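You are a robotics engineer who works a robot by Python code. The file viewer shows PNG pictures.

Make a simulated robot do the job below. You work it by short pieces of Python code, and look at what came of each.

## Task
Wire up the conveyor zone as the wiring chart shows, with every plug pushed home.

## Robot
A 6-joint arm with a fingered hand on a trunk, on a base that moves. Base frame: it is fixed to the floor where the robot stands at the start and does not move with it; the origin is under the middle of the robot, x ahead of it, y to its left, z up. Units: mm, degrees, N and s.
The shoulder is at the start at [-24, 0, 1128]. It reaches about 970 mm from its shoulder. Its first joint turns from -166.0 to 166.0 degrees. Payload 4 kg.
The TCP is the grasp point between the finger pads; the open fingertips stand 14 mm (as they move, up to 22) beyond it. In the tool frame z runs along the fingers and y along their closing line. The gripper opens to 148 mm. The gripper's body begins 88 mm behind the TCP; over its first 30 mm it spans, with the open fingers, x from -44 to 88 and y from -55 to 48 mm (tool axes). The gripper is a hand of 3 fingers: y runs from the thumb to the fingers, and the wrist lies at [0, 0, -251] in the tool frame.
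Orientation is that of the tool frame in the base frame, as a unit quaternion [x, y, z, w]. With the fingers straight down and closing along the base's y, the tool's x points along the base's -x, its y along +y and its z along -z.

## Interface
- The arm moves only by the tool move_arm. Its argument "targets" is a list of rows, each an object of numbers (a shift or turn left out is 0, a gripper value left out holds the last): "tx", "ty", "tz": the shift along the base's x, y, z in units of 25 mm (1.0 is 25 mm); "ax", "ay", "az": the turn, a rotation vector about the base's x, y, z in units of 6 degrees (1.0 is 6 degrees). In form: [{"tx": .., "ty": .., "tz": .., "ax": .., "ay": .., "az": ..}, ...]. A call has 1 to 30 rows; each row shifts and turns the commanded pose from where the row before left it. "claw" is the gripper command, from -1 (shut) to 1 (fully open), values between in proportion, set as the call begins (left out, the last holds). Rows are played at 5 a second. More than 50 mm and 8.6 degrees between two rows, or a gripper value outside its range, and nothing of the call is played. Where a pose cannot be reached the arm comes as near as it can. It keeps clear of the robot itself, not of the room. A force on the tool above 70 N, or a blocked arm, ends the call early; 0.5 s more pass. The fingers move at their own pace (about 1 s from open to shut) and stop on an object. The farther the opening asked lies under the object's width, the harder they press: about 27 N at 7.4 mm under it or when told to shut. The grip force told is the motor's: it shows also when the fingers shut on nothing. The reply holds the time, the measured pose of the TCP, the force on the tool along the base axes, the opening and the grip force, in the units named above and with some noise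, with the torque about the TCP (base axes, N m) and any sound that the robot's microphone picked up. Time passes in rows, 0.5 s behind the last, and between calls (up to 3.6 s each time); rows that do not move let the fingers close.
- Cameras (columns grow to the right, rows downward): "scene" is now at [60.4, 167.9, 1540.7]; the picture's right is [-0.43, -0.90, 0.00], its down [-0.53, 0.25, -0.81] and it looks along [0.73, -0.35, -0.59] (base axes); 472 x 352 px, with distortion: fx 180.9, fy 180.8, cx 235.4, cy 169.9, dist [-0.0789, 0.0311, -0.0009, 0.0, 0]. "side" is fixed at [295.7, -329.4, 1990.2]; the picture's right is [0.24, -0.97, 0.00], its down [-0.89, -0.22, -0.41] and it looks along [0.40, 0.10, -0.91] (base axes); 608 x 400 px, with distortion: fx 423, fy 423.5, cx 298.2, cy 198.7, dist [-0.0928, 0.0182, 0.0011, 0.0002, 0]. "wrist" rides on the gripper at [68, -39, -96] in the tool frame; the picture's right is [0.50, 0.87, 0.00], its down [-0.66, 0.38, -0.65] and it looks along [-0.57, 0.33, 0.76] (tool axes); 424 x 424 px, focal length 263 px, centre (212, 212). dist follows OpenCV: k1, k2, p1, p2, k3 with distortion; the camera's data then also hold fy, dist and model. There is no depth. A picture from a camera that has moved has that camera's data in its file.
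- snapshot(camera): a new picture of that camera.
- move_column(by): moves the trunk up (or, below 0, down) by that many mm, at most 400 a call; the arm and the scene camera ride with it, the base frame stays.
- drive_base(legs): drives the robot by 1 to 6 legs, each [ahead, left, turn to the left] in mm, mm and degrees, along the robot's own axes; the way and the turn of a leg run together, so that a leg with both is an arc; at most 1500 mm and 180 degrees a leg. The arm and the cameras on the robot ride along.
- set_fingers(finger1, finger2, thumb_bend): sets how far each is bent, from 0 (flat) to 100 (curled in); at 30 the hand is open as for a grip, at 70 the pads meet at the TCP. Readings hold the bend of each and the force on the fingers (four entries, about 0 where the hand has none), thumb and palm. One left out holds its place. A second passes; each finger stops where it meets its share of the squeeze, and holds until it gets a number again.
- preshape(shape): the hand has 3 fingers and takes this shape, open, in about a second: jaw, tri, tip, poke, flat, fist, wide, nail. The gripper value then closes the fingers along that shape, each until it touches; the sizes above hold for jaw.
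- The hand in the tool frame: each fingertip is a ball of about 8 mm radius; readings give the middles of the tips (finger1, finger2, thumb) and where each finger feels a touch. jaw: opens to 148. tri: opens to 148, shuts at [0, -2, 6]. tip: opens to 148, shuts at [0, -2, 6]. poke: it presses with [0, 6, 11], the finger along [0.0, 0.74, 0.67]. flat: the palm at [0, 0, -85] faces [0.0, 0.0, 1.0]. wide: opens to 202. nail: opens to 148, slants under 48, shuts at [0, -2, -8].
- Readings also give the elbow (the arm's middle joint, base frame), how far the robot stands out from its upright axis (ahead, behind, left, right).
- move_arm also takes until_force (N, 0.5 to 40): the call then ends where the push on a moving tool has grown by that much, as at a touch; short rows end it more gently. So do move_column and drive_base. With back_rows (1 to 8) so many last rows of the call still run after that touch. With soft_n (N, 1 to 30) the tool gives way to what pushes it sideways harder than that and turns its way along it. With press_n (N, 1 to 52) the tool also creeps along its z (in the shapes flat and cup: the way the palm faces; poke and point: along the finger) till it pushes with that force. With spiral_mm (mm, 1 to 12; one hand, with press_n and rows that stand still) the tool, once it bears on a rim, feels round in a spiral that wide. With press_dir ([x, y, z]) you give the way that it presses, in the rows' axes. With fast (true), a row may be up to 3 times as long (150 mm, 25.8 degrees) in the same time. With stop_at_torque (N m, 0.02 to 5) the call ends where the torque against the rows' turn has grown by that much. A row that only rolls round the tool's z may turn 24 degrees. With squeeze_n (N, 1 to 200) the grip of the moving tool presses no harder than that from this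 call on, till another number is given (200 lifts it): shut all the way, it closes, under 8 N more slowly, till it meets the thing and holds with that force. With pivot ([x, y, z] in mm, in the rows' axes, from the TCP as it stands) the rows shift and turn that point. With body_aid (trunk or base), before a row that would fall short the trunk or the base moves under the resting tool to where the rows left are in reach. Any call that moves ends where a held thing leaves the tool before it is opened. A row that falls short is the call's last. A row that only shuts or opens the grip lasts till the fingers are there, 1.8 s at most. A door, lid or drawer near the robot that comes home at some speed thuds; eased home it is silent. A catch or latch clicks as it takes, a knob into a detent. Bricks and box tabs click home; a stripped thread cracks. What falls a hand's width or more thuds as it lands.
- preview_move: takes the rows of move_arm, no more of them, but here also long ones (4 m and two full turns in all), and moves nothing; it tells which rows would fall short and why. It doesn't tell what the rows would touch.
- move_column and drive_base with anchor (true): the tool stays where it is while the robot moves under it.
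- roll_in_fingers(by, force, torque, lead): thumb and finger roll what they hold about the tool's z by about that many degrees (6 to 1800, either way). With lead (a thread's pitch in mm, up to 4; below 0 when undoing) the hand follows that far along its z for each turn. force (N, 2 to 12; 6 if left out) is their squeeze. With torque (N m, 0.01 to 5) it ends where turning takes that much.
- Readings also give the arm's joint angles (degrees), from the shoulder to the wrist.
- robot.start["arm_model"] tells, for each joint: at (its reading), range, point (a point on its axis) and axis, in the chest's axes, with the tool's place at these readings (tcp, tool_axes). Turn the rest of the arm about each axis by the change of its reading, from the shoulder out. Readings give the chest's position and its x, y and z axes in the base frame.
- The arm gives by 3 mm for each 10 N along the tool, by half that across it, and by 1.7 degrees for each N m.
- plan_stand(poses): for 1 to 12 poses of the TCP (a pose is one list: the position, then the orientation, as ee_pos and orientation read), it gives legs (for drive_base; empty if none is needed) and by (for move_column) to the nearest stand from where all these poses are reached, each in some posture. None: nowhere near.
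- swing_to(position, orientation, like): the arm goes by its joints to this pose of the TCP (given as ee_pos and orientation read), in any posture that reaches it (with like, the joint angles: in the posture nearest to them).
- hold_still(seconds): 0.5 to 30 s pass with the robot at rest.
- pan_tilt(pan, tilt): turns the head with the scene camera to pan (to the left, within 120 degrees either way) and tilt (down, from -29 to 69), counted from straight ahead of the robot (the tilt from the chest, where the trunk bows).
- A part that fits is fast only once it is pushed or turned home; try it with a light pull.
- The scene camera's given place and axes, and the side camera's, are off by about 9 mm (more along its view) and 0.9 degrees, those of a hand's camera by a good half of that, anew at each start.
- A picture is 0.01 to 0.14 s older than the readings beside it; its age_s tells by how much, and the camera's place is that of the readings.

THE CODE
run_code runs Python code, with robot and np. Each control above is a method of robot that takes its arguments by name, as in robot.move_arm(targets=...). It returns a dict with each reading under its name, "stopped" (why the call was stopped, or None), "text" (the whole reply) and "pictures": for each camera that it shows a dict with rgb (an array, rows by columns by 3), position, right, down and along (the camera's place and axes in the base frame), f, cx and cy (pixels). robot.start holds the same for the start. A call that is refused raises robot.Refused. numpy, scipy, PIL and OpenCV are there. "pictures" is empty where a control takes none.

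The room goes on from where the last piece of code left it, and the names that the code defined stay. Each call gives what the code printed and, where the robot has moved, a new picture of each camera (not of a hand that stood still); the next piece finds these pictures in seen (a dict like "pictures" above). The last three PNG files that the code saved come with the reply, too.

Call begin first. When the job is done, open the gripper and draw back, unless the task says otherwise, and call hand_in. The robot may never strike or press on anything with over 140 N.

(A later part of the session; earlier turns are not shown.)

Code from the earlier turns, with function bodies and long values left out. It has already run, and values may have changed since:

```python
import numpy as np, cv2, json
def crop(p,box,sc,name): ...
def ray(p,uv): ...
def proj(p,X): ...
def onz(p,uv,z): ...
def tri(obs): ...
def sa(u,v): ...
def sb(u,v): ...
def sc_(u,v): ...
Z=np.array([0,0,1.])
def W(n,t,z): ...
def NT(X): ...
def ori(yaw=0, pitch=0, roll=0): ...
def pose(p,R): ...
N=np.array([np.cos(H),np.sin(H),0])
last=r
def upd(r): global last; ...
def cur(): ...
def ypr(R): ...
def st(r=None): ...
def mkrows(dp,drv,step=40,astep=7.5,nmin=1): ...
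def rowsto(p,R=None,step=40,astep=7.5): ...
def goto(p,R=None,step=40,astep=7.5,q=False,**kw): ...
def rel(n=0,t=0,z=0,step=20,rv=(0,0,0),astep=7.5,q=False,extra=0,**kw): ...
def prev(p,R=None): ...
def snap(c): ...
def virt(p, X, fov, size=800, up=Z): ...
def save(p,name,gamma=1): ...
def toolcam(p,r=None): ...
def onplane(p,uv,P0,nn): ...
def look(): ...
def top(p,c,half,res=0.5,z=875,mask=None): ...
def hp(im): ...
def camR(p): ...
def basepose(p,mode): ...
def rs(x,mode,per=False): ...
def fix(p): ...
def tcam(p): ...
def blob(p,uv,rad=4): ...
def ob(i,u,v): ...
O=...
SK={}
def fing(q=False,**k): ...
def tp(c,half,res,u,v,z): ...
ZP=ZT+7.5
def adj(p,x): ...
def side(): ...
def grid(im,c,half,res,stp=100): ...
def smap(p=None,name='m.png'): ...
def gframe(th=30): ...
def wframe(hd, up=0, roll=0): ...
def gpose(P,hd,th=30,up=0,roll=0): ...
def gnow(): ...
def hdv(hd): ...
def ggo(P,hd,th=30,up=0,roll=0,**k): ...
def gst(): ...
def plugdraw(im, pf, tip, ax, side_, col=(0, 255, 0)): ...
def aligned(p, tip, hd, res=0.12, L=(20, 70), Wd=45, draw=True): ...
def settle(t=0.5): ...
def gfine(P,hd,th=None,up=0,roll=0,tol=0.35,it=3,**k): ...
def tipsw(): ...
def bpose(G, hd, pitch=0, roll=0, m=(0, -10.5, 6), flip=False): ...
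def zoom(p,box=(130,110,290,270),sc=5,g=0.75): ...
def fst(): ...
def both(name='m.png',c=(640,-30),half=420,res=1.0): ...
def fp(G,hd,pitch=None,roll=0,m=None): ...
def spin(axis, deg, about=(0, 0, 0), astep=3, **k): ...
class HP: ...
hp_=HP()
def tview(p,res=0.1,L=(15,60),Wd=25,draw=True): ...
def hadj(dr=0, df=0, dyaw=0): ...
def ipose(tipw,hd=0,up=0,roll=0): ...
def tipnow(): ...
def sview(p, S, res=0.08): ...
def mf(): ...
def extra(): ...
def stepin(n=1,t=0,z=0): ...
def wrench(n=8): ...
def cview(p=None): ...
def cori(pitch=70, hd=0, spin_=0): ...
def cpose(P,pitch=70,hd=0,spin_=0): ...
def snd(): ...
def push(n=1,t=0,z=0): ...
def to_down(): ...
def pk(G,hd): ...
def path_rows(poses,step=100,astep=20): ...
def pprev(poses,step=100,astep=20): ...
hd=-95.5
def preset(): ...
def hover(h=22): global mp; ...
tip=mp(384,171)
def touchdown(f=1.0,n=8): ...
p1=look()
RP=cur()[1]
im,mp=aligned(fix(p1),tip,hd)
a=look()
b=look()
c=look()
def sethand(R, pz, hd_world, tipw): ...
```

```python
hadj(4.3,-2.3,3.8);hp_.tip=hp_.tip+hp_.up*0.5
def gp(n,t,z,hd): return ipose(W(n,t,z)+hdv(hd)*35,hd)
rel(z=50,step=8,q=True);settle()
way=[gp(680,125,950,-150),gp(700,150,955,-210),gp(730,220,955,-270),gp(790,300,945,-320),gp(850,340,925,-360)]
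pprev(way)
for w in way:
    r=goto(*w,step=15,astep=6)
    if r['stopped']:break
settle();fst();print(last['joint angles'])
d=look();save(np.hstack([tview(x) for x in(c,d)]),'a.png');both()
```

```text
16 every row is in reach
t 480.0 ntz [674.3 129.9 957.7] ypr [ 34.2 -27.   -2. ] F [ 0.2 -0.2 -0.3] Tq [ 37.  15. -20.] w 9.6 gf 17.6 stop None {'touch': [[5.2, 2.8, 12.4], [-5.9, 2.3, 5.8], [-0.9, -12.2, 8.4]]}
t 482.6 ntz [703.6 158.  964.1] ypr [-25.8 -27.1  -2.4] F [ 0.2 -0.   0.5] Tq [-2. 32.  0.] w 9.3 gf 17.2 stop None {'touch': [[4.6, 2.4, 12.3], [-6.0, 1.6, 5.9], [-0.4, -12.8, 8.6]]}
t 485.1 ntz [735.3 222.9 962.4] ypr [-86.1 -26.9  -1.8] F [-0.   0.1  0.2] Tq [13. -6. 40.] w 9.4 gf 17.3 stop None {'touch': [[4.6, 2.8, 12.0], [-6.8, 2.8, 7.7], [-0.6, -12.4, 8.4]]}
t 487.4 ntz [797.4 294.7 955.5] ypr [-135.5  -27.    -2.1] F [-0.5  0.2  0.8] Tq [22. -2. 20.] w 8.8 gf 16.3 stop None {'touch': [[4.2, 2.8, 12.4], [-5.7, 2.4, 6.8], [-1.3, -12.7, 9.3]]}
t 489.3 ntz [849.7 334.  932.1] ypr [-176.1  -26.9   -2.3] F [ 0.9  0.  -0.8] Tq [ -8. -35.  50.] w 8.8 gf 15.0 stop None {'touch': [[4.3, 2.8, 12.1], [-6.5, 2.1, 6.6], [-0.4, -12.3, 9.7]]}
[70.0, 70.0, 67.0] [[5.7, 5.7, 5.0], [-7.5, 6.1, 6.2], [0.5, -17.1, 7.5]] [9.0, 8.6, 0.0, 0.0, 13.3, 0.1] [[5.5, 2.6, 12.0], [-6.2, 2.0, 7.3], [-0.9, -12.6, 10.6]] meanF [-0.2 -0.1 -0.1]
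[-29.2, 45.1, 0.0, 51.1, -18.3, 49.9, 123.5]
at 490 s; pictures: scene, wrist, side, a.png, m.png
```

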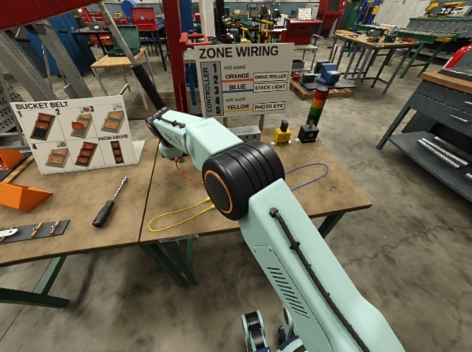

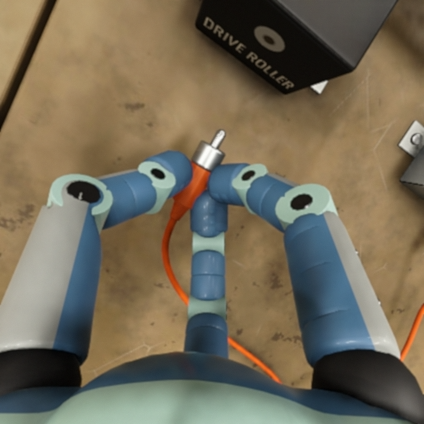

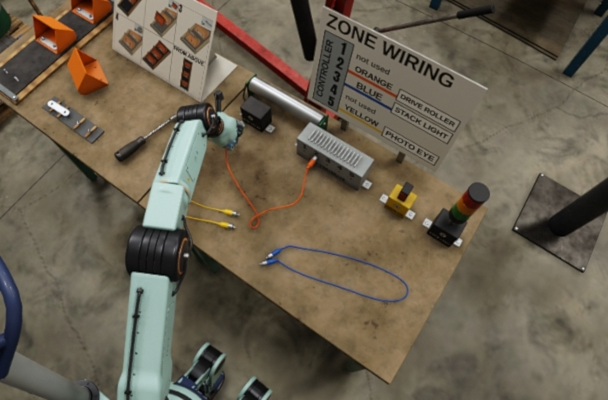

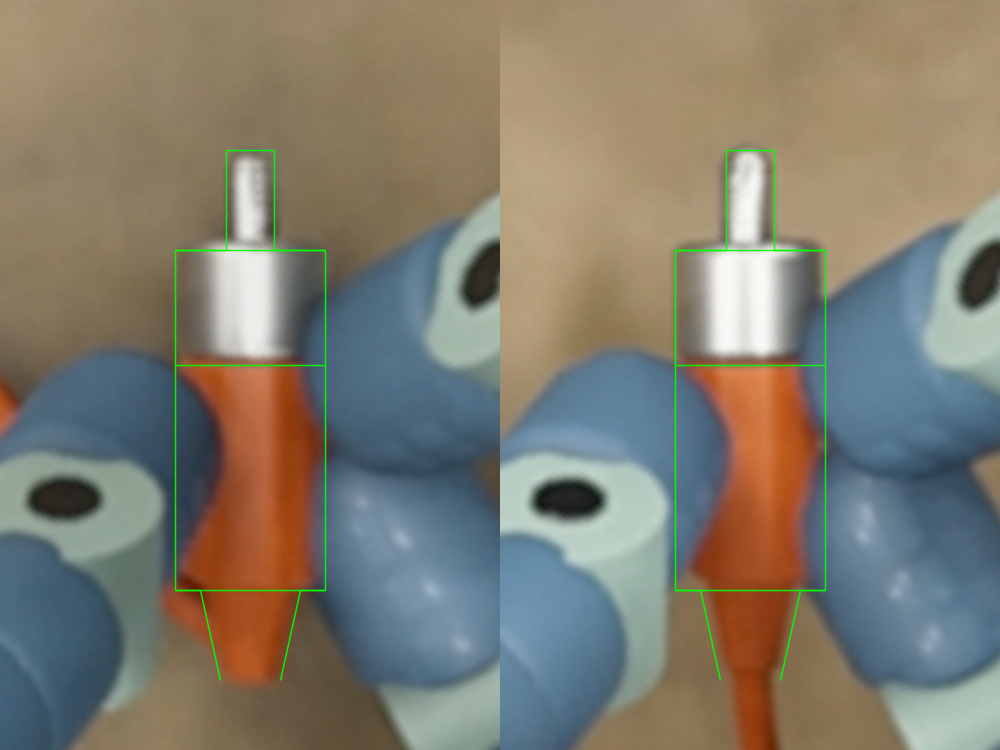

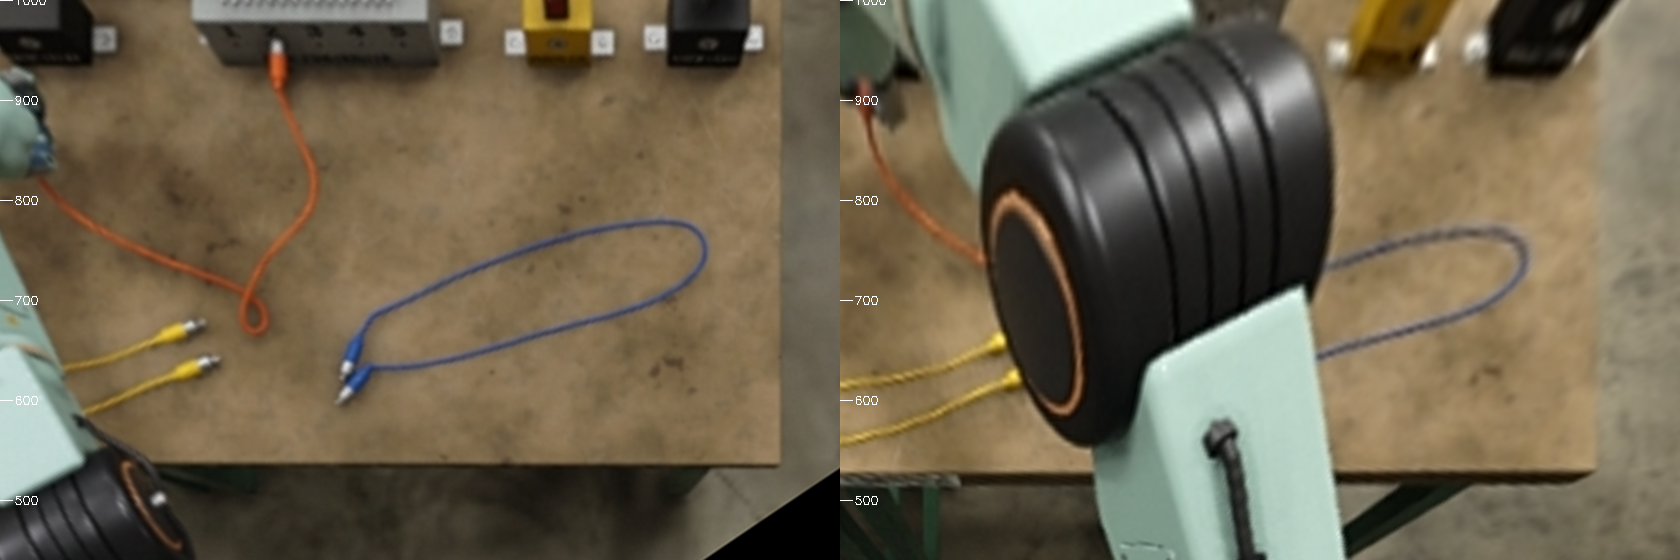

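```python
hadj(-0.2,0.4,-0.5)
pf=fix(d);uv=blob(pf,(269,38),3);print(uv,NT(onz(pf,uv,910.6)),NT(SK['drive']))
X,e=tri(O['drive']+[(pf,uv)]);print(NT(X),e)
S=W(NT(X)[0],NT(X)[1],910.6)
pprev([ipose(S-N*12),ipose(S+N*16)])
goto(*ipose(S-N*14,0),step=8);settle();a=look();print(tipnow())
goto(*ipose(S-N*5,0),step=3,until_force=4);settle();fst();b=look();print(tipnow(),last['joint angles'])
save(np.hstack([sview(x,S) for x in(a,b)]),'a.png')
```

```text
[269.1  39.8] [935.3 339.8 910.6] [936.5 340.6 910.6]
[935.6 339.9 911.2] [1.1 1.  0.7 0.5 0.5]
2 would fall short: row 2 (row 2: the arm is stretched; short by 18.0 mm and 0.0 degrees; the last pose is in reach with the trunk moved by 100.0 mm; with body_aid the robot looks for a place from which the rows are in reach)
t 491.9 ntz [889.1 331.1 919.7] ypr [-175.9  -27.2   -2.3] F [ 0.9 -0.7 -0.4] Tq [-15. -17.   0.] w 8.8 gf 15.2 stop None {'touch': [[5.0, 3.6, 12.0], [-5.6, 2.2, 6.7], [-1.2, -12.2, 9.6]]}
(array([921.9, 338.4, 911.1]), array([0.5, 0.2]))
t 494.1 ntz [897.9 333.4 918.5] ypr [-176.4  -27.1   -1.7] F [ 0.9 -0.6  0.8] Tq [ -6. -13.  20.] w 8.8 gf 15.3 stop None {'touch': [[5.1, 3.5, 12.5], [-5.6, 2.0, 6.8], [-1.4, -11.6, 9.8]]}
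[70.0, 70.0, 67.0] [[5.7, 5.7, 5.0], [-7.5, 6.1, 6.2], [0.5, -17.1, 7.5]] [9.1, 8.8, 0.0, 0.1, 13.3, 0.1] [[4.6, 3.1, 11.7], [-5.6, 2.9, 6.5], [-0.7, -12.0, 10.6]] meanF [ 0.1 -0.1 -0.3]
(array([930.8, 340.5, 910.1]), array([-0. ,  0.2])) [-27.3, 61.3, 0.0, 20.7, -15.3, 63.1, 116.9]
at 495 s; pictures: scene, wrist, side, a.png
```

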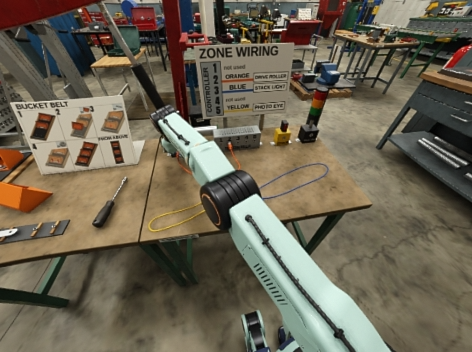

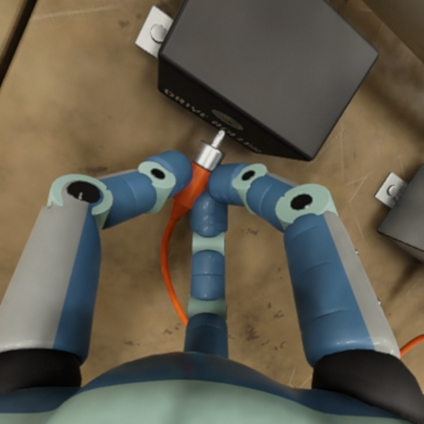

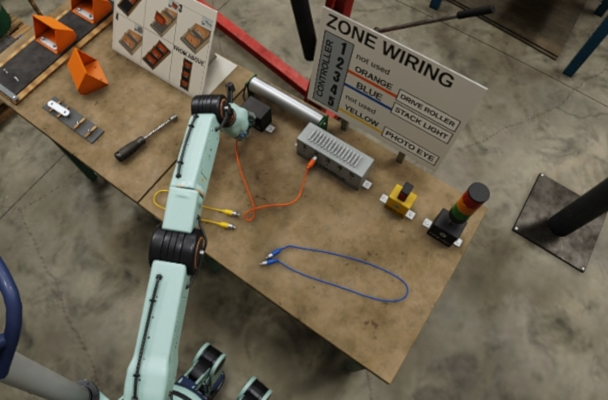

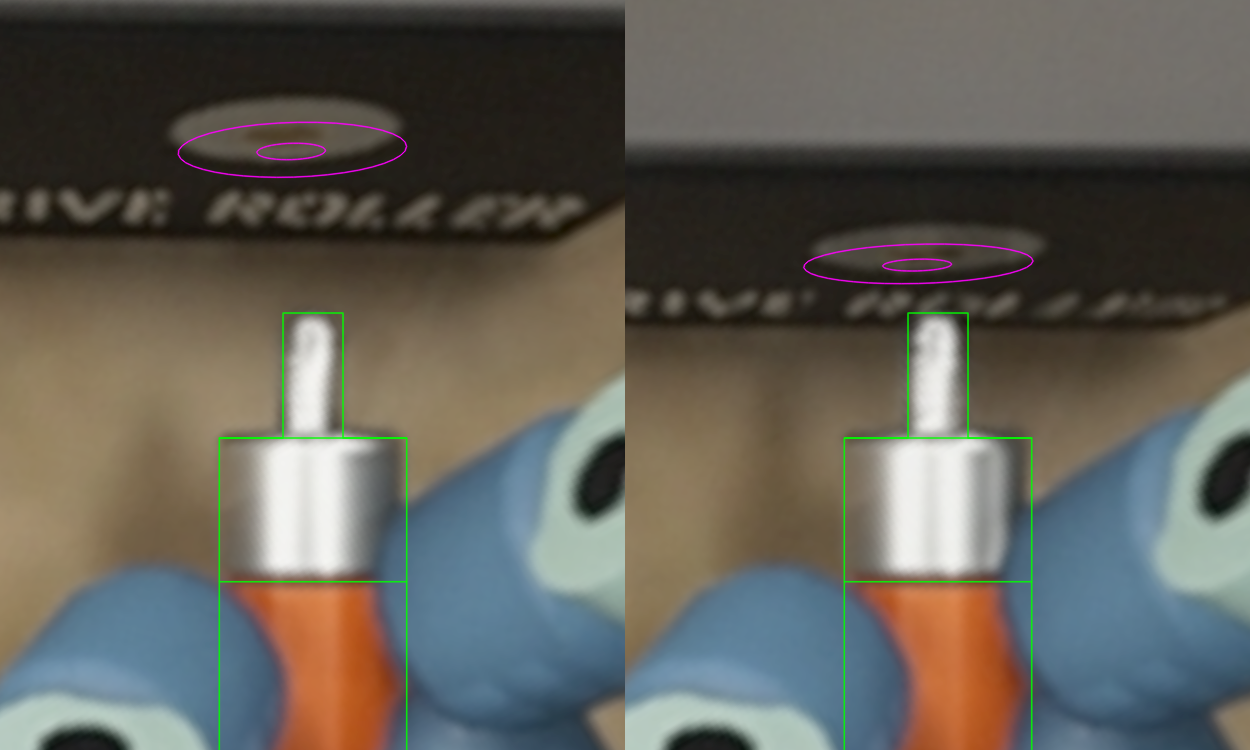

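```python
rel(n=-45,z=10,step=10);settle()
r=upd(robot.drive_base(legs=[[25,190,0]],anchor=True));st();print(snd(),last['robot x, y, heading'],last['joint angles']);settle();fst()
d2=look();pf=fix(d2);uv=blob(pf,proj(pf,S),5);print(uv,NT(onz(pf,uv,910.6)))
save(np.hstack([tview(x) for x in(d,d2)]),'a.png')
```

```text
t 496.6 ntz [852.1 334.5 929.7] ypr [-176.4  -26.7   -1.8] F [0.7 0.2 0.7] Tq [ 19.   7. -20.] w 8.8 gf 15.6 stop None {'touch': [[5.3, 2.9, 11.9], [-5.4, 1.6, 7.0], [-1.1, -12.0, 10.2]]}
t 499.9 ntz [853.3 333.  928.8] ypr [-176.4  -26.8   -1.7] F [-0.1 -0.4  0.3] Tq [ -6. -13.   0.] w 0.1 gf 0.1 stop stopped in leg 1: the held thing left the tool; the commanded pose is now the measured one {}
['stopped in leg 1: the held thing left the tool; the commanded pose is now the measured one'] [189.1, -32.3, -20.7] [-26.7, 41.7, 0.0, 57.8, -18.2, 46.5, 122.2]
[72.0, 71.0, 68.0] [[7.0, 1.3, 4.3], [-9.1, 0.2, 4.5], [0.0, -9.0, 4.0]] [0.0, 0.0, 0.1, 0.1, 0.0, 0.0] None meanF [-0.2  0.4 -0.2]
[266.1  38.9] [936.1 339.  910.6]
at 501 s; pictures: scene, wrist, side, a.png
```

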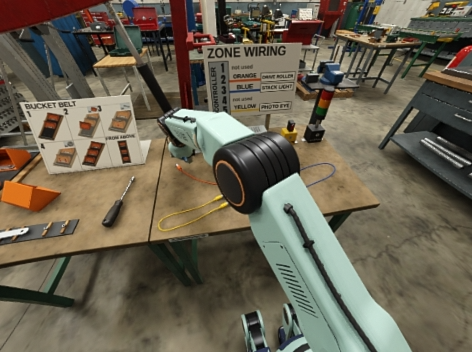

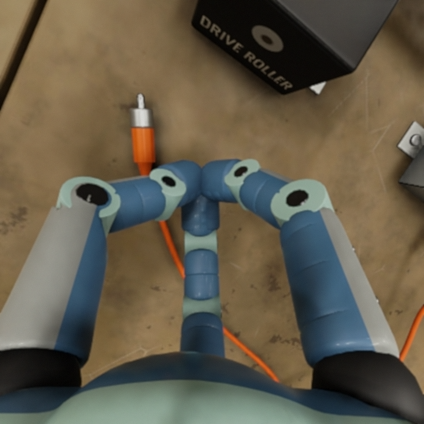

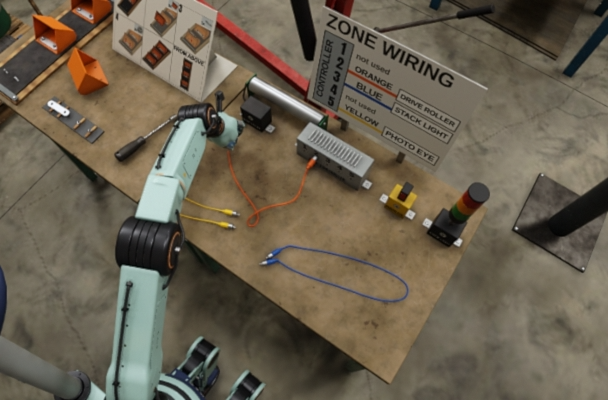

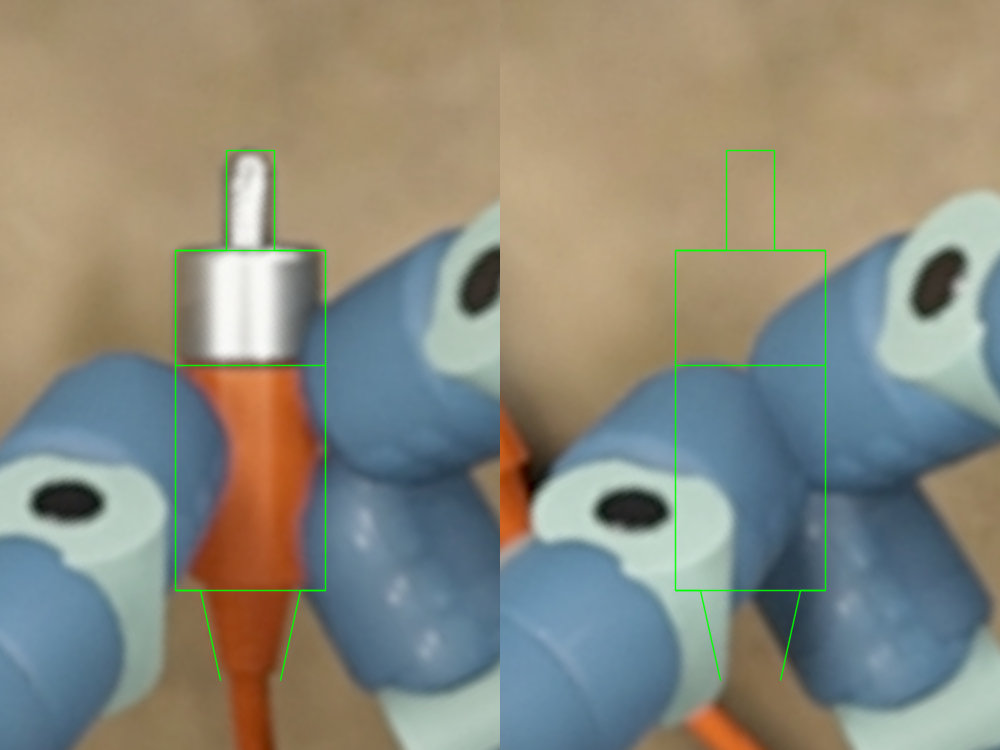

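```python
rel(z=40,q=True)
r=upd(robot.drive_base(legs=[[20,150,0]],anchor=True));st();print(snd(),last['robot x, y, heading'],last['joint angles'])
upd(robot.move_arm(targets=[dict(tx=0.)]*4,claw=-0.5,squeeze_n=12));preset()
goto(W(850,365,940),ori(-180,0));settle()
a=fix(look());save(grid(top(a,(860,370),70,0.175,z=ZP),(860,370),70,.175,10),'a.png')
```

```text
t 505.7 ntz [853.4 333.5 969.9] ypr [-176.4  -26.7   -1.8] F [-0.4 -0.1  0.8] Tq [ 39. -17.  20.] w 0.1 gf 0.1 stop None {}
[] [261.0, 99.3, -21.0] [-13.8, 26.6, 0.0, 77.5, -8.6, 39.0, 105.7]
{'finger1': 71, 'finger2': 71, 'thumb_bend': 60} [70.0, 70.0, 60.0] [[7.4, 4.7, 4.9], [-6.5, 2.3, 5.1], [0.1, -26.6, 6.1]] d 32.2 [0.0, 0.1, 0.0, 0.0, 0.1, 0.1] 0.0
t 511.1 ntz [851.  365.5 940.7] ypr [180.   -0.3  -0.3] F [ 0.8 -0.8 -0.1] Tq [-9. -4. 10.] w 16.2 gf 0.1 stop None {}
at 512 s; pictures: scene, wrist, side, a.png
```

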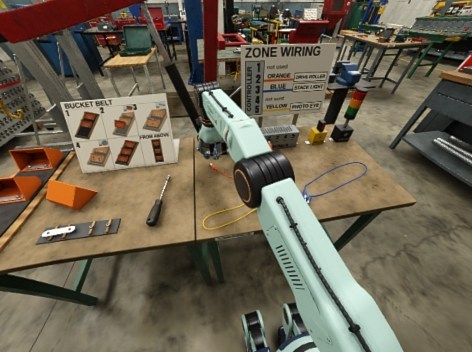

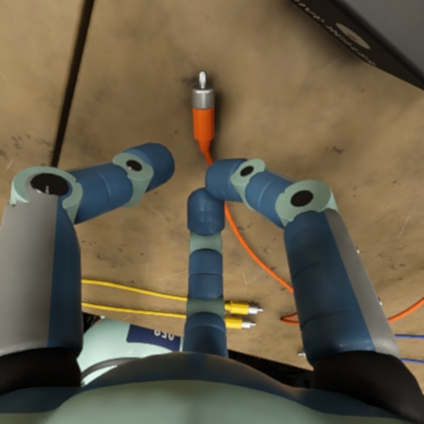

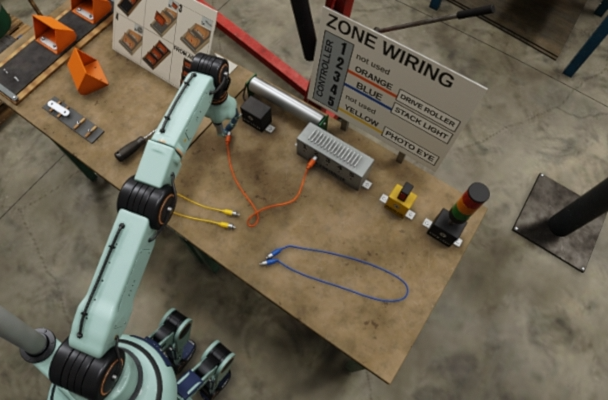

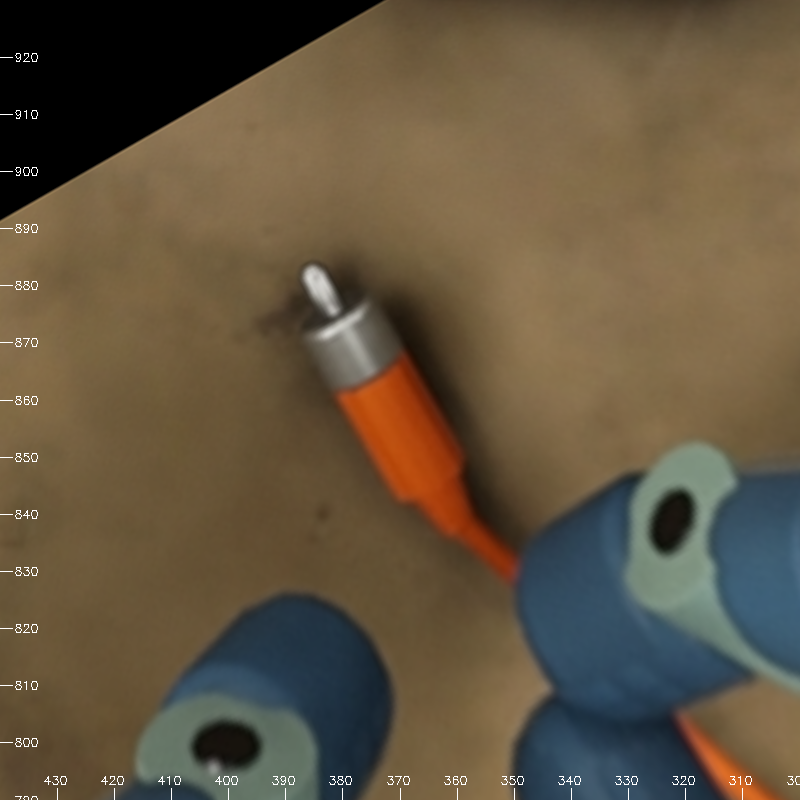

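```python
PIT=20;ROLL=4;GS=34.5
def hover(h=22):
    global mp
    settle();goto(*pk(tip-hdv(hd)*GS+Z*h,hd),step=12,q=True);settle()
    p=fix(look());im,mp=aligned(p,tip,hd);save(im,'a.png');print(tipsw(),last['joint angles'],last['stopped'])
tip=W(884,386,ZP);hd=28.7
goto(*pk(tip-hdv(hd)*GS+Z*50,hd));hover(18)
```

```text
t 513.5 ntz [856.1 357.3 923.9] ypr [-151.3  -20.1   -3.5] F [0.3 0.6 0.1] Tq [ 15.  17. -10.] w 16.0 gf 0.1 stop None {}
[[865.5 360.8 887.1]
 [854.3 355.  883.1]
 [846.1 383.3 886.6]] [-10.7, 37.9, 0.0, 68.0, 11.1, 46.3, 66.0] None
at 516 s; pictures: scene, wrist, side, a.png
```

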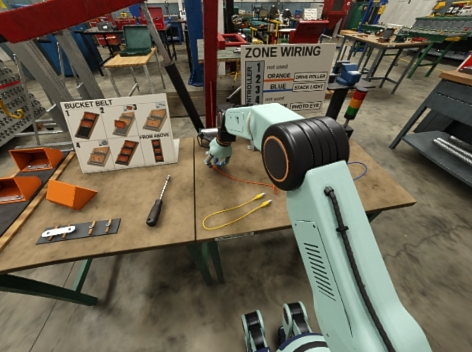

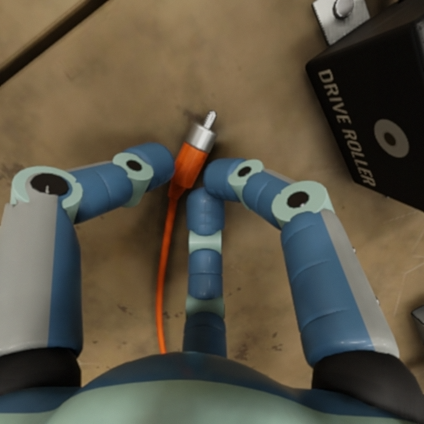

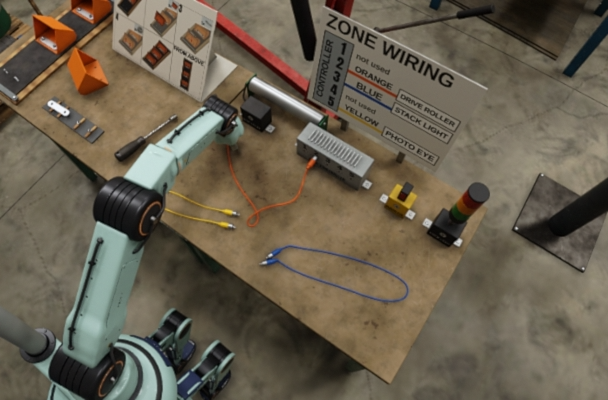

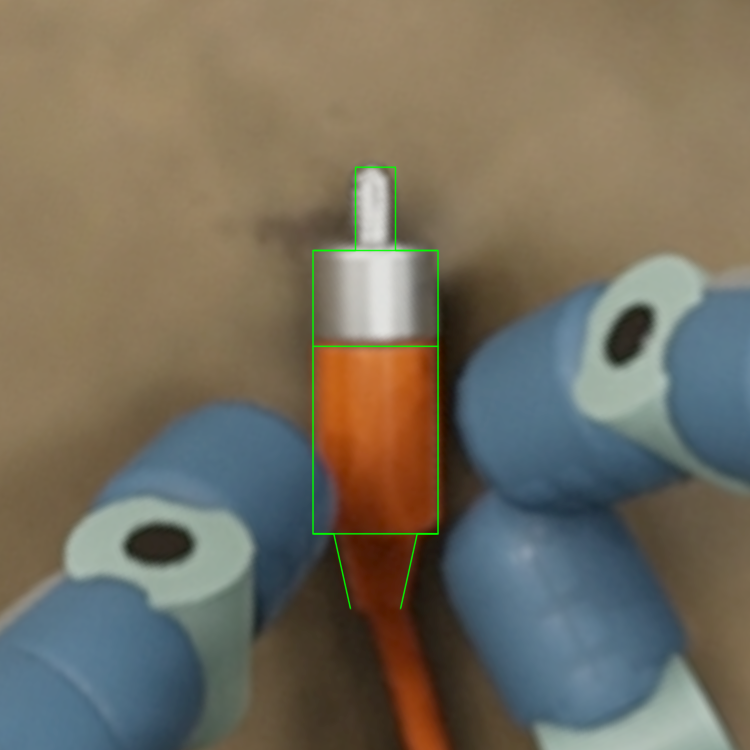

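```python
GS=33.5
def grab(f=2.5):
    global p1,RP,mp
    goto(*pk(tip-hdv(hd)*GS+Z*4,hd),step=4,until_force=4,q=True);settle()
    touchdown(f,10)
    for b in(62,64,65,66):
        fing(thumb_bend=b,q=True);fst()
        if last['finger forces'][4]>10:break
    p1=look();RP=cur()[1];im,mp=aligned(fix(p1),tip,hd);save(im,'a.png');print(tipsw());st()
grab()
```

```text
[70.0, 71.0, 60.0] [[7.9, 3.9, 5.1], [-5.2, 2.9, 4.5], [0.0, -26.7, 5.8]] [0.0, 3.3, 0.0, 0.0, 0.1, 0.1] [None, [-2.2, 0.2, 9.9], None] meanF [0.1 0.1 2.6]
[[868.5 359.  871.9]
 [856.9 354.2 868. ]
 [847.5 382.6 870.7]]
[70.0, 71.0, 63.0] [[6.8, 4.2, 5.6], [-6.0, 2.5, 4.8], [1.1, -23.0, 6.9]] [0.0, 4.5, 0.0, 0.0, 4.0, 0.0] [None, [-4.5, -1.3, 8.1], [-1.3, -16.9, 9.2]] meanF [0.4 0.2 2.6]
[70.0, 70.0, 64.0] [[7.0, 5.1, 5.4], [-7.5, 4.7, 4.9], [0.1, -19.9, 5.5]] [5.6, 8.1, 0.1, 0.1, 8.1, 0.0] [[2.5, 1.1, 6.6], [-5.1, 0.1, 7.4], [-0.6, -14.0, 7.3]] meanF [-0.1  0.7  3.7]
[70.0, 70.0, 65.0] [[7.0, 5.1, 5.4], [-7.5, 4.7, 4.9], [0.1, -18.2, 7.2]] [6.7, 8.1, 0.0, 0.0, 9.2, 0.0] [[4.0, 1.3, 8.3], [-4.8, 0.9, 7.7], [-0.5, -14.7, 7.8]] meanF [-0.7  1.4  3.5]
[70.0, 70.0, 65.0] [[6.2, 5.7, 5.0], [-6.6, 6.5, 5.6], [-0.5, -17.9, 6.9]] [6.8, 11.5, 0.1, 0.1, 9.7, 0.1] [[3.6, 2.9, 8.7], [-5.9, 1.7, 8.7], [-1.6, -13.7, 6.3]] meanF [-1.2  0.8  5.3]
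[[868.4 357.5 871.6]
 [858.3 351.4 866.7]
 [852.1 375.7 869.2]]
t 534.2 ntz [859.2 358.7 874.6] ypr [-151.4  -20.    -4. ] F [-1.4  2.2  5.3] Tq [ -2.  32. -20.] w 9.6 gf 13.6 stop None {'touch': [[4.0, 1.7, 8.1], [-5.6, 2.1, 8.9], [-1.4, -13.0, 6.6]]}
at 534 s; pictures: scene, wrist, side, a.png
```

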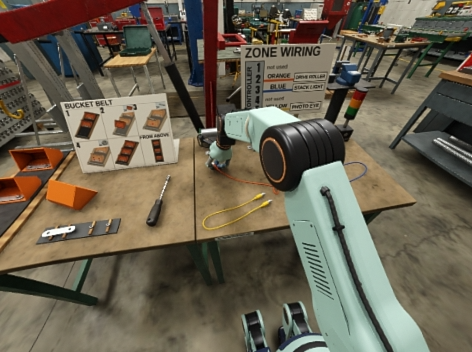

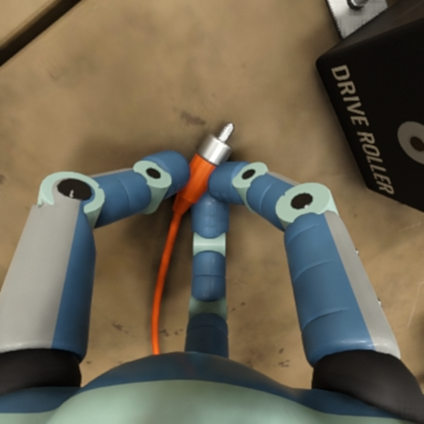

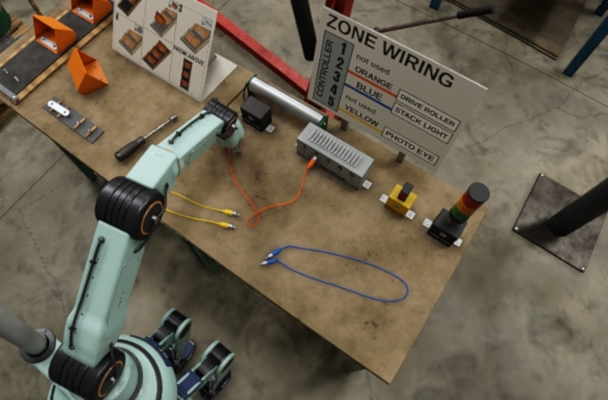

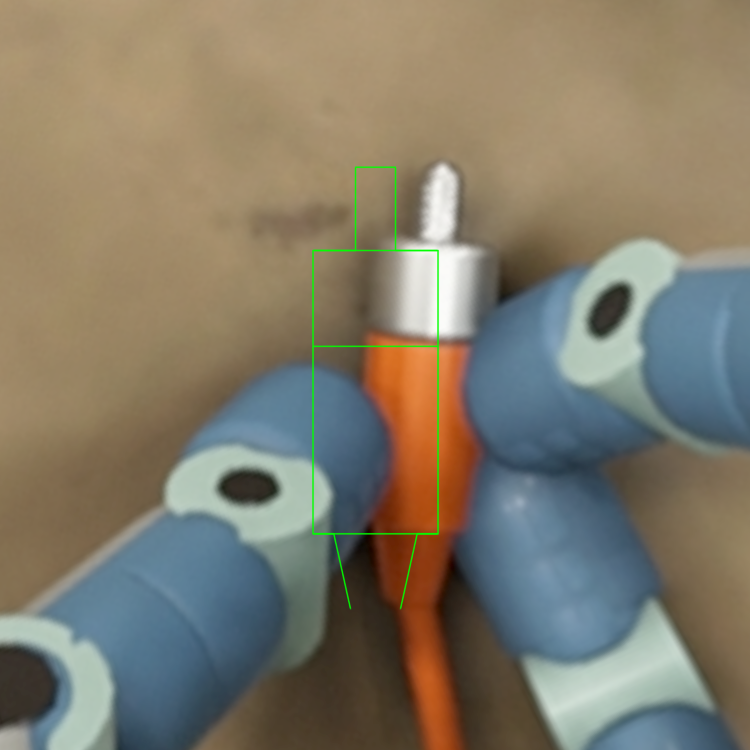

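```python
sethand(RP,p1['ee'],hd-4.4,mp(442,161))
def liftfirm(sq=18,th=67):
    global b,c
    rel(z=4,step=1,q=True);rel(z=5,step=1,q=True);settle();fst();b=look()
    upd(robot.move_arm(targets=[dict(tx=0.)]*2,squeeze_n=sq))
    fing(finger1=72,thumb_bend=th,q=True);fst();c=look()
    settle(4);fst();e=look()
    save(np.hstack([tview(x) for x in(p1,b,c,e)]),'a.png')
liftfirm()
```

```text
[70.0, 68.0, 67.0] [[6.1, 7.8, 5.5], [-7.8, 8.4, 5.9], [-0.2, -15.8, 8.1]] [6.2, 3.9, 0.0, 0.1, 7.7, 0.1] [[5.3, 3.1, 11.0], [-7.4, 2.6, 6.5], [-1.1, -10.5, 9.1]] meanF [-0.1  0.1 -0.5]
[72.0, 68.0, 65.0] [[4.0, 4.0, 3.7], [-10.0, 4.9, 6.4], [-0.1, -14.1, 4.7]] [0.0, 0.1, 0.0, 0.1, 0.1, 0.0] None meanF [-0.1 -0.2  2.5]
[72.0, 68.0, 67.0] [[3.3, 2.3, 3.0], [-10.5, 3.5, 6.6], [-0.3, -13.4, 6.4]] [0.0, 2.2, 0.0, 0.1, 1.6, 0.1] [None, [-9.5, -0.6, 10.9], [-0.3, -9.1, 12.0]] meanF [ 0.1 -0.4  1.9]
at 546 s; pictures: scene, wrist, side, a.png
```

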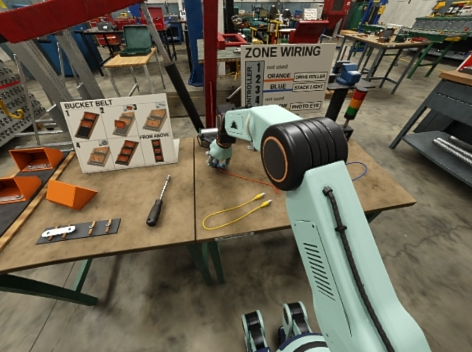

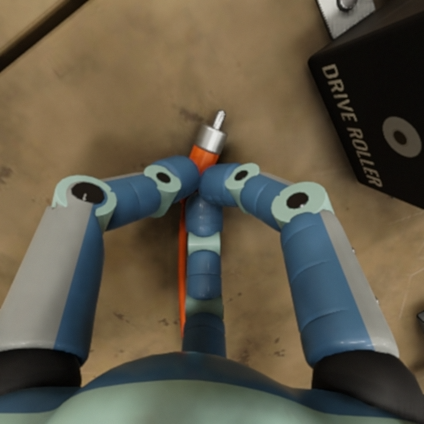

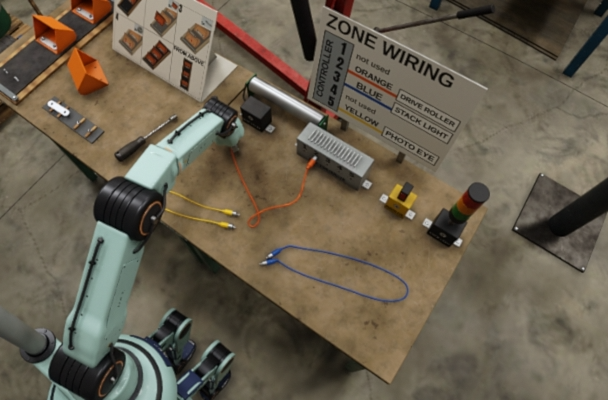

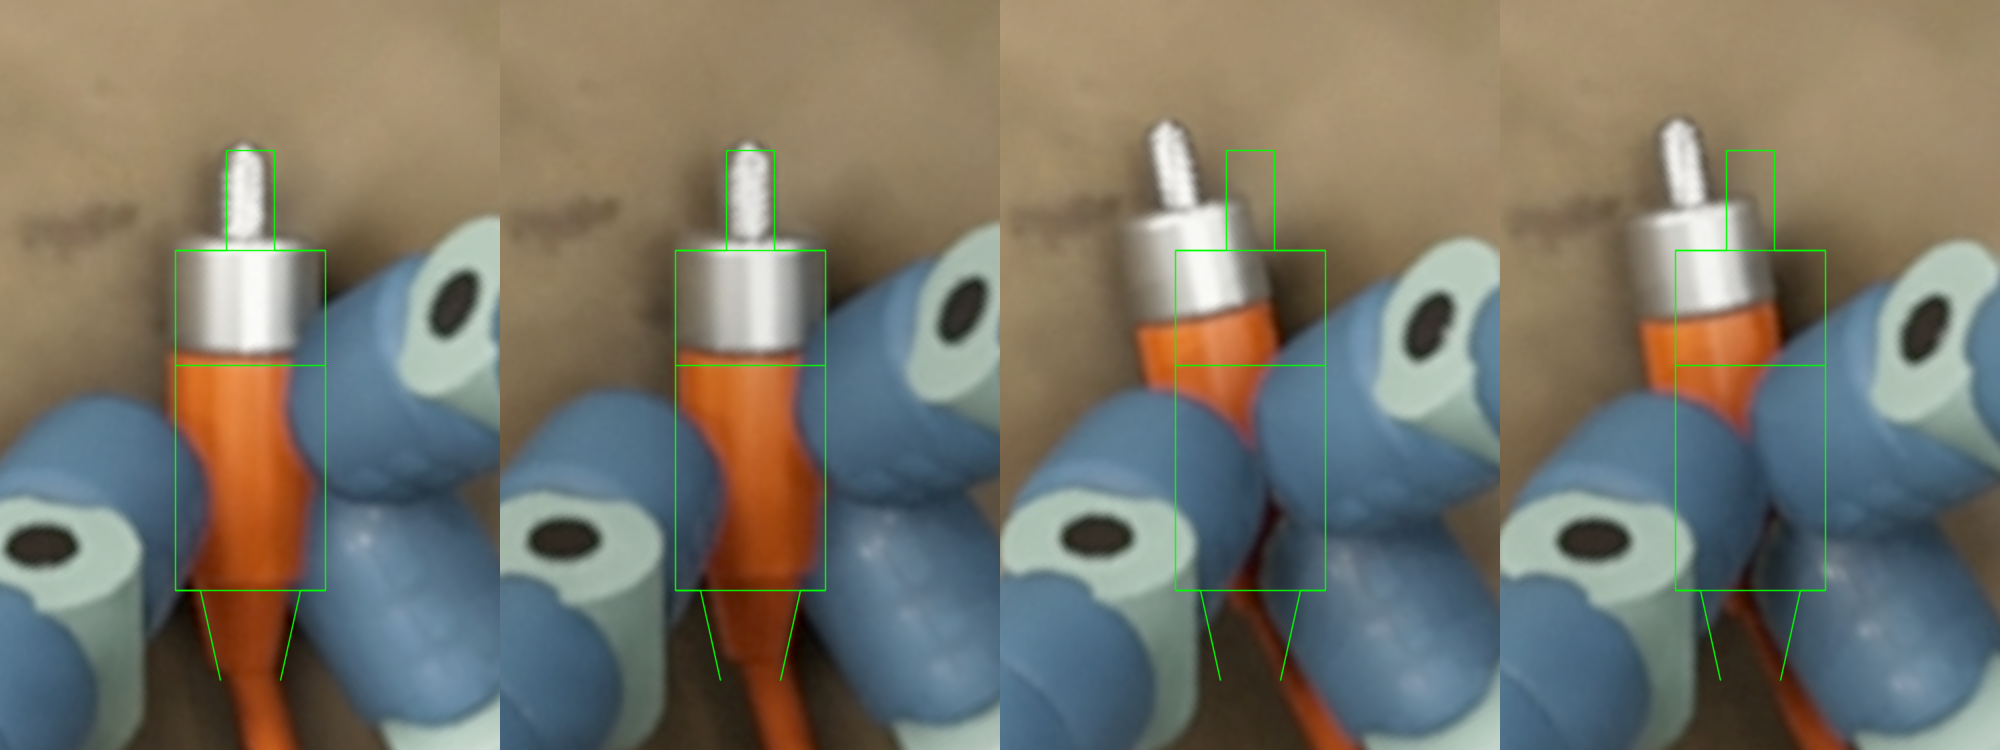

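```python
upd(robot.move_arm(targets=[dict(tx=0.)]*2,squeeze_n=12))
fing(finger1=70,finger2=69,thumb_bend=58,q=True)
rel(z=25,step=8,q=True);preset()
PIT=24;ROLL=4.5;GS=30.5
tip=W(888,384,ZP);hd=31
hover(20)
```

```text
{'finger1': 71, 'finger2': 71, 'thumb_bend': 60} [70.0, 70.0, 60.0] [[5.6, 2.7, 4.6], [-7.2, 4.3, 6.2], [0.1, -25.5, 6.8]] d 28.8 [0.0, 0.0, 0.0, 0.0, 0.0, 0.0] 0.0
[[871.9 358.6 891.4]
 [863.  352.  884.7]
 [853.8 380.9 889.5]] [-9.6, 37.0, 0.0, 70.5, 16.1, 42.1, 59.5] None
at 557 s; pictures: scene, wrist, side, a.png
```

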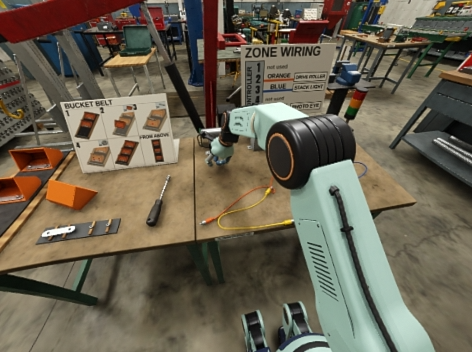

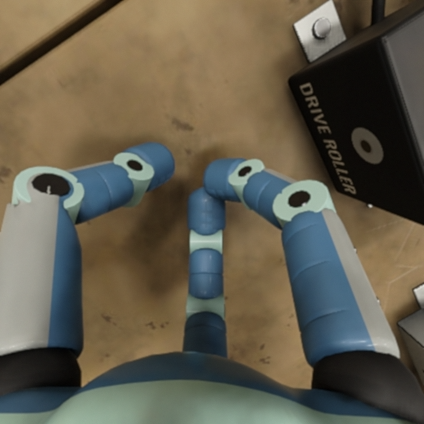

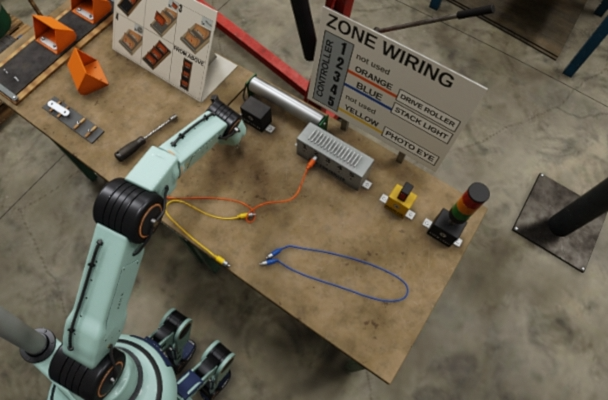

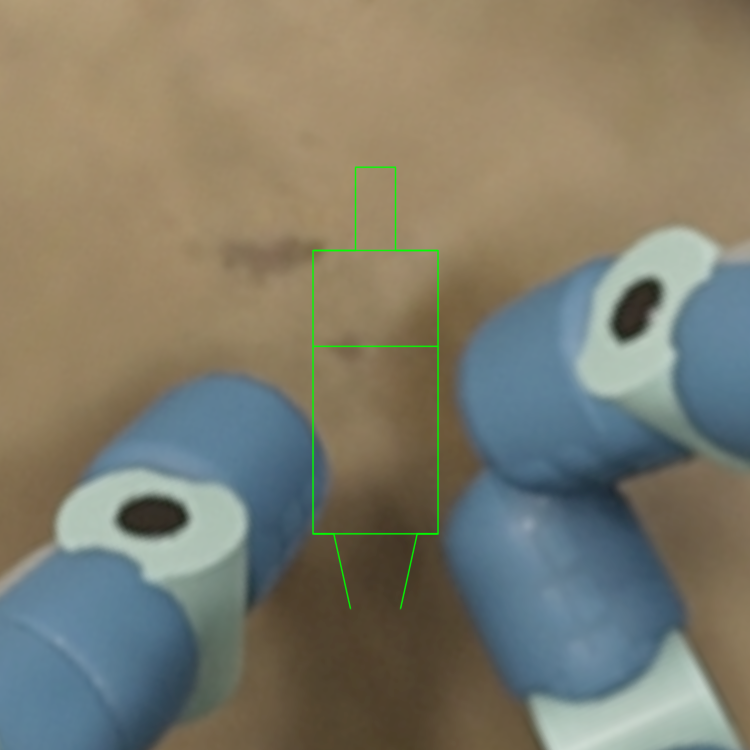

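```python
a0=side();s0=snap('scene')
goto(W(660,230,1040),ori(-180,0),step=50)
a=fix(snap('wrist'))
c_=(690,250)
save(np.hstack([grid(top(x,c_,280,.8,z=ZP),c_,280,.8,50) for x in(a0,s0)]),'a.png')
save(np.hstack([grid(top(x,c_,280,.8,z=ZP),c_,280,.8,50) for x in(side(),a)]),'b.png')
```

```text
t 563.6 ntz [ 660.   229.3 1039.2] ypr [-179.8   -0.5    0. ] F [-0.5 -0.3  0.3] Tq [ 6. 13. 10.] w 15.5 gf 0.1 stop None {}
at 565 s; pictures: scene, wrist, side, a.png, b.png
```

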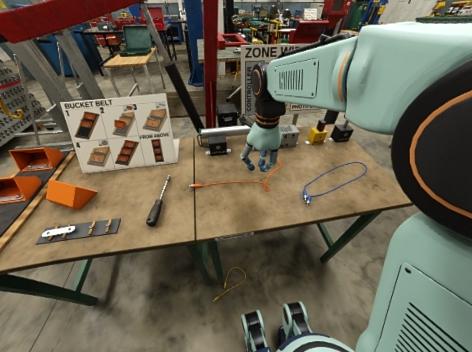

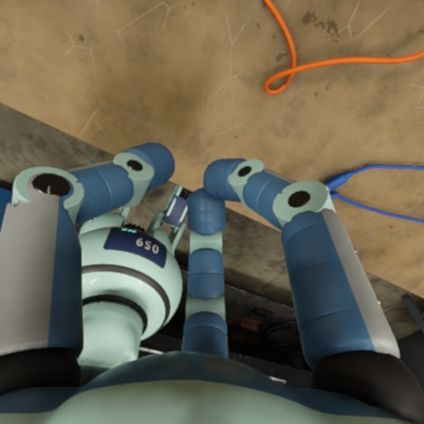

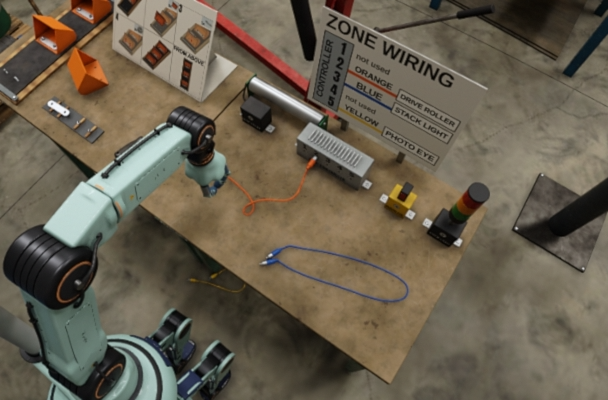

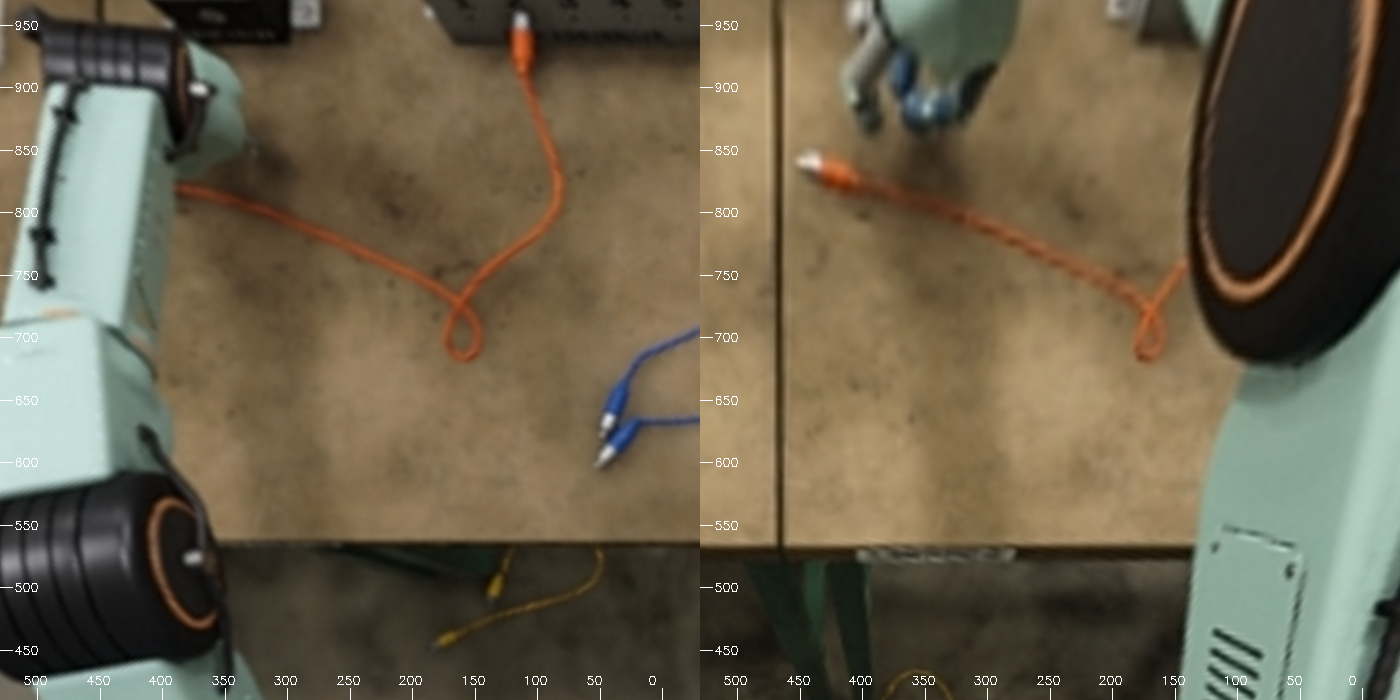

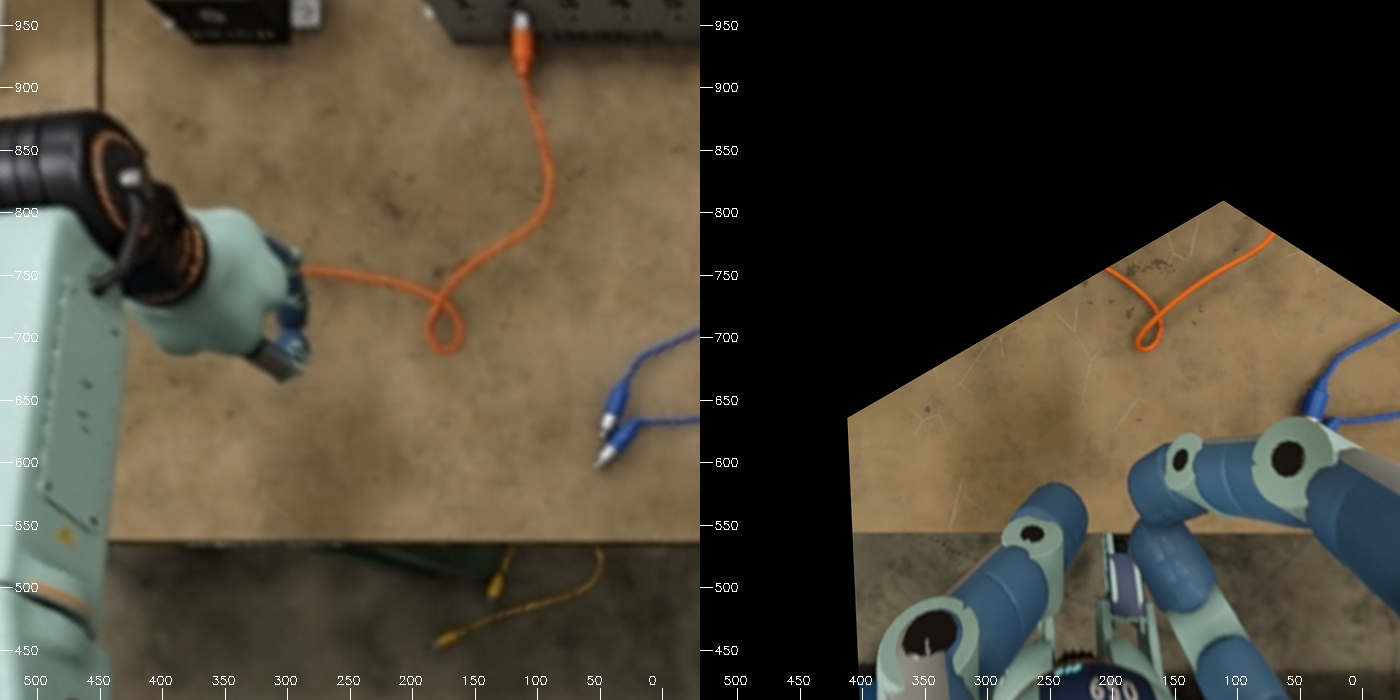

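```python
sd=side();sc=snap('scene')
for uv in[(190,281),(199,282),(220,271),(212,277),(244,287)]:print(NT(onz(sd,uv,7)))
def findcol(p,col,zr=ZP,c=(730,100),half=500,res=1.5):
    im=top(p,c,half,res,z=zr).astype(int);r_,g_,b_=im[...,0],im[...,1],im[...,2]
    m={'o':(r_>150)&(r_>1.7*g_)&(r_>2.3*b_),'b':(b_>1.4*r_)&(b_>1.3*g_)&(b_>90),'y':(r_>140)&(g_>.72*r_)&(b_<.45*g_)}[col]
    m=cv2.morphologyEx(m.astype(np.uint8),cv2.MORPH_OPEN,np.ones((6,6)))
    n,l,stt,ce=cv2.connectedComponentsWithStats(m)
    return [(round(c[0]+half-y*res),round(c[1]+half-x*res),int(a)) for (x,y),a in zip(ce[1:],stt[1:,4])]
for i in range(6):
    settle(2);print(last['time_s'],findcol(snap('scene'),'o'),snd())
c_=(700,350)
save(np.hstack([grid(top(x,c_,300,.8,z=7),c_,300,.8,50) for x in(side(),snap('scene'))]),'a.png',.6)
```

```text
[491.4 467.2   7. ]
[512.6 429.1   7. ]
[611.6 381.    7. ]
[566.9 393.9   7. ]
[616.8 240.7   7. ]
567.0 [(719, 183, 60)] []
569.0 [(760, 457, 36), (718, 184, 54)] []
571.0 [(718, 184, 54)] []
573.0 [(719, 184, 48)] []
575.0 [(718, 184, 60)] []
577.0 [(718, 183, 66)] []
at 577 s; pictures: scene, wrist, side, a.png
```

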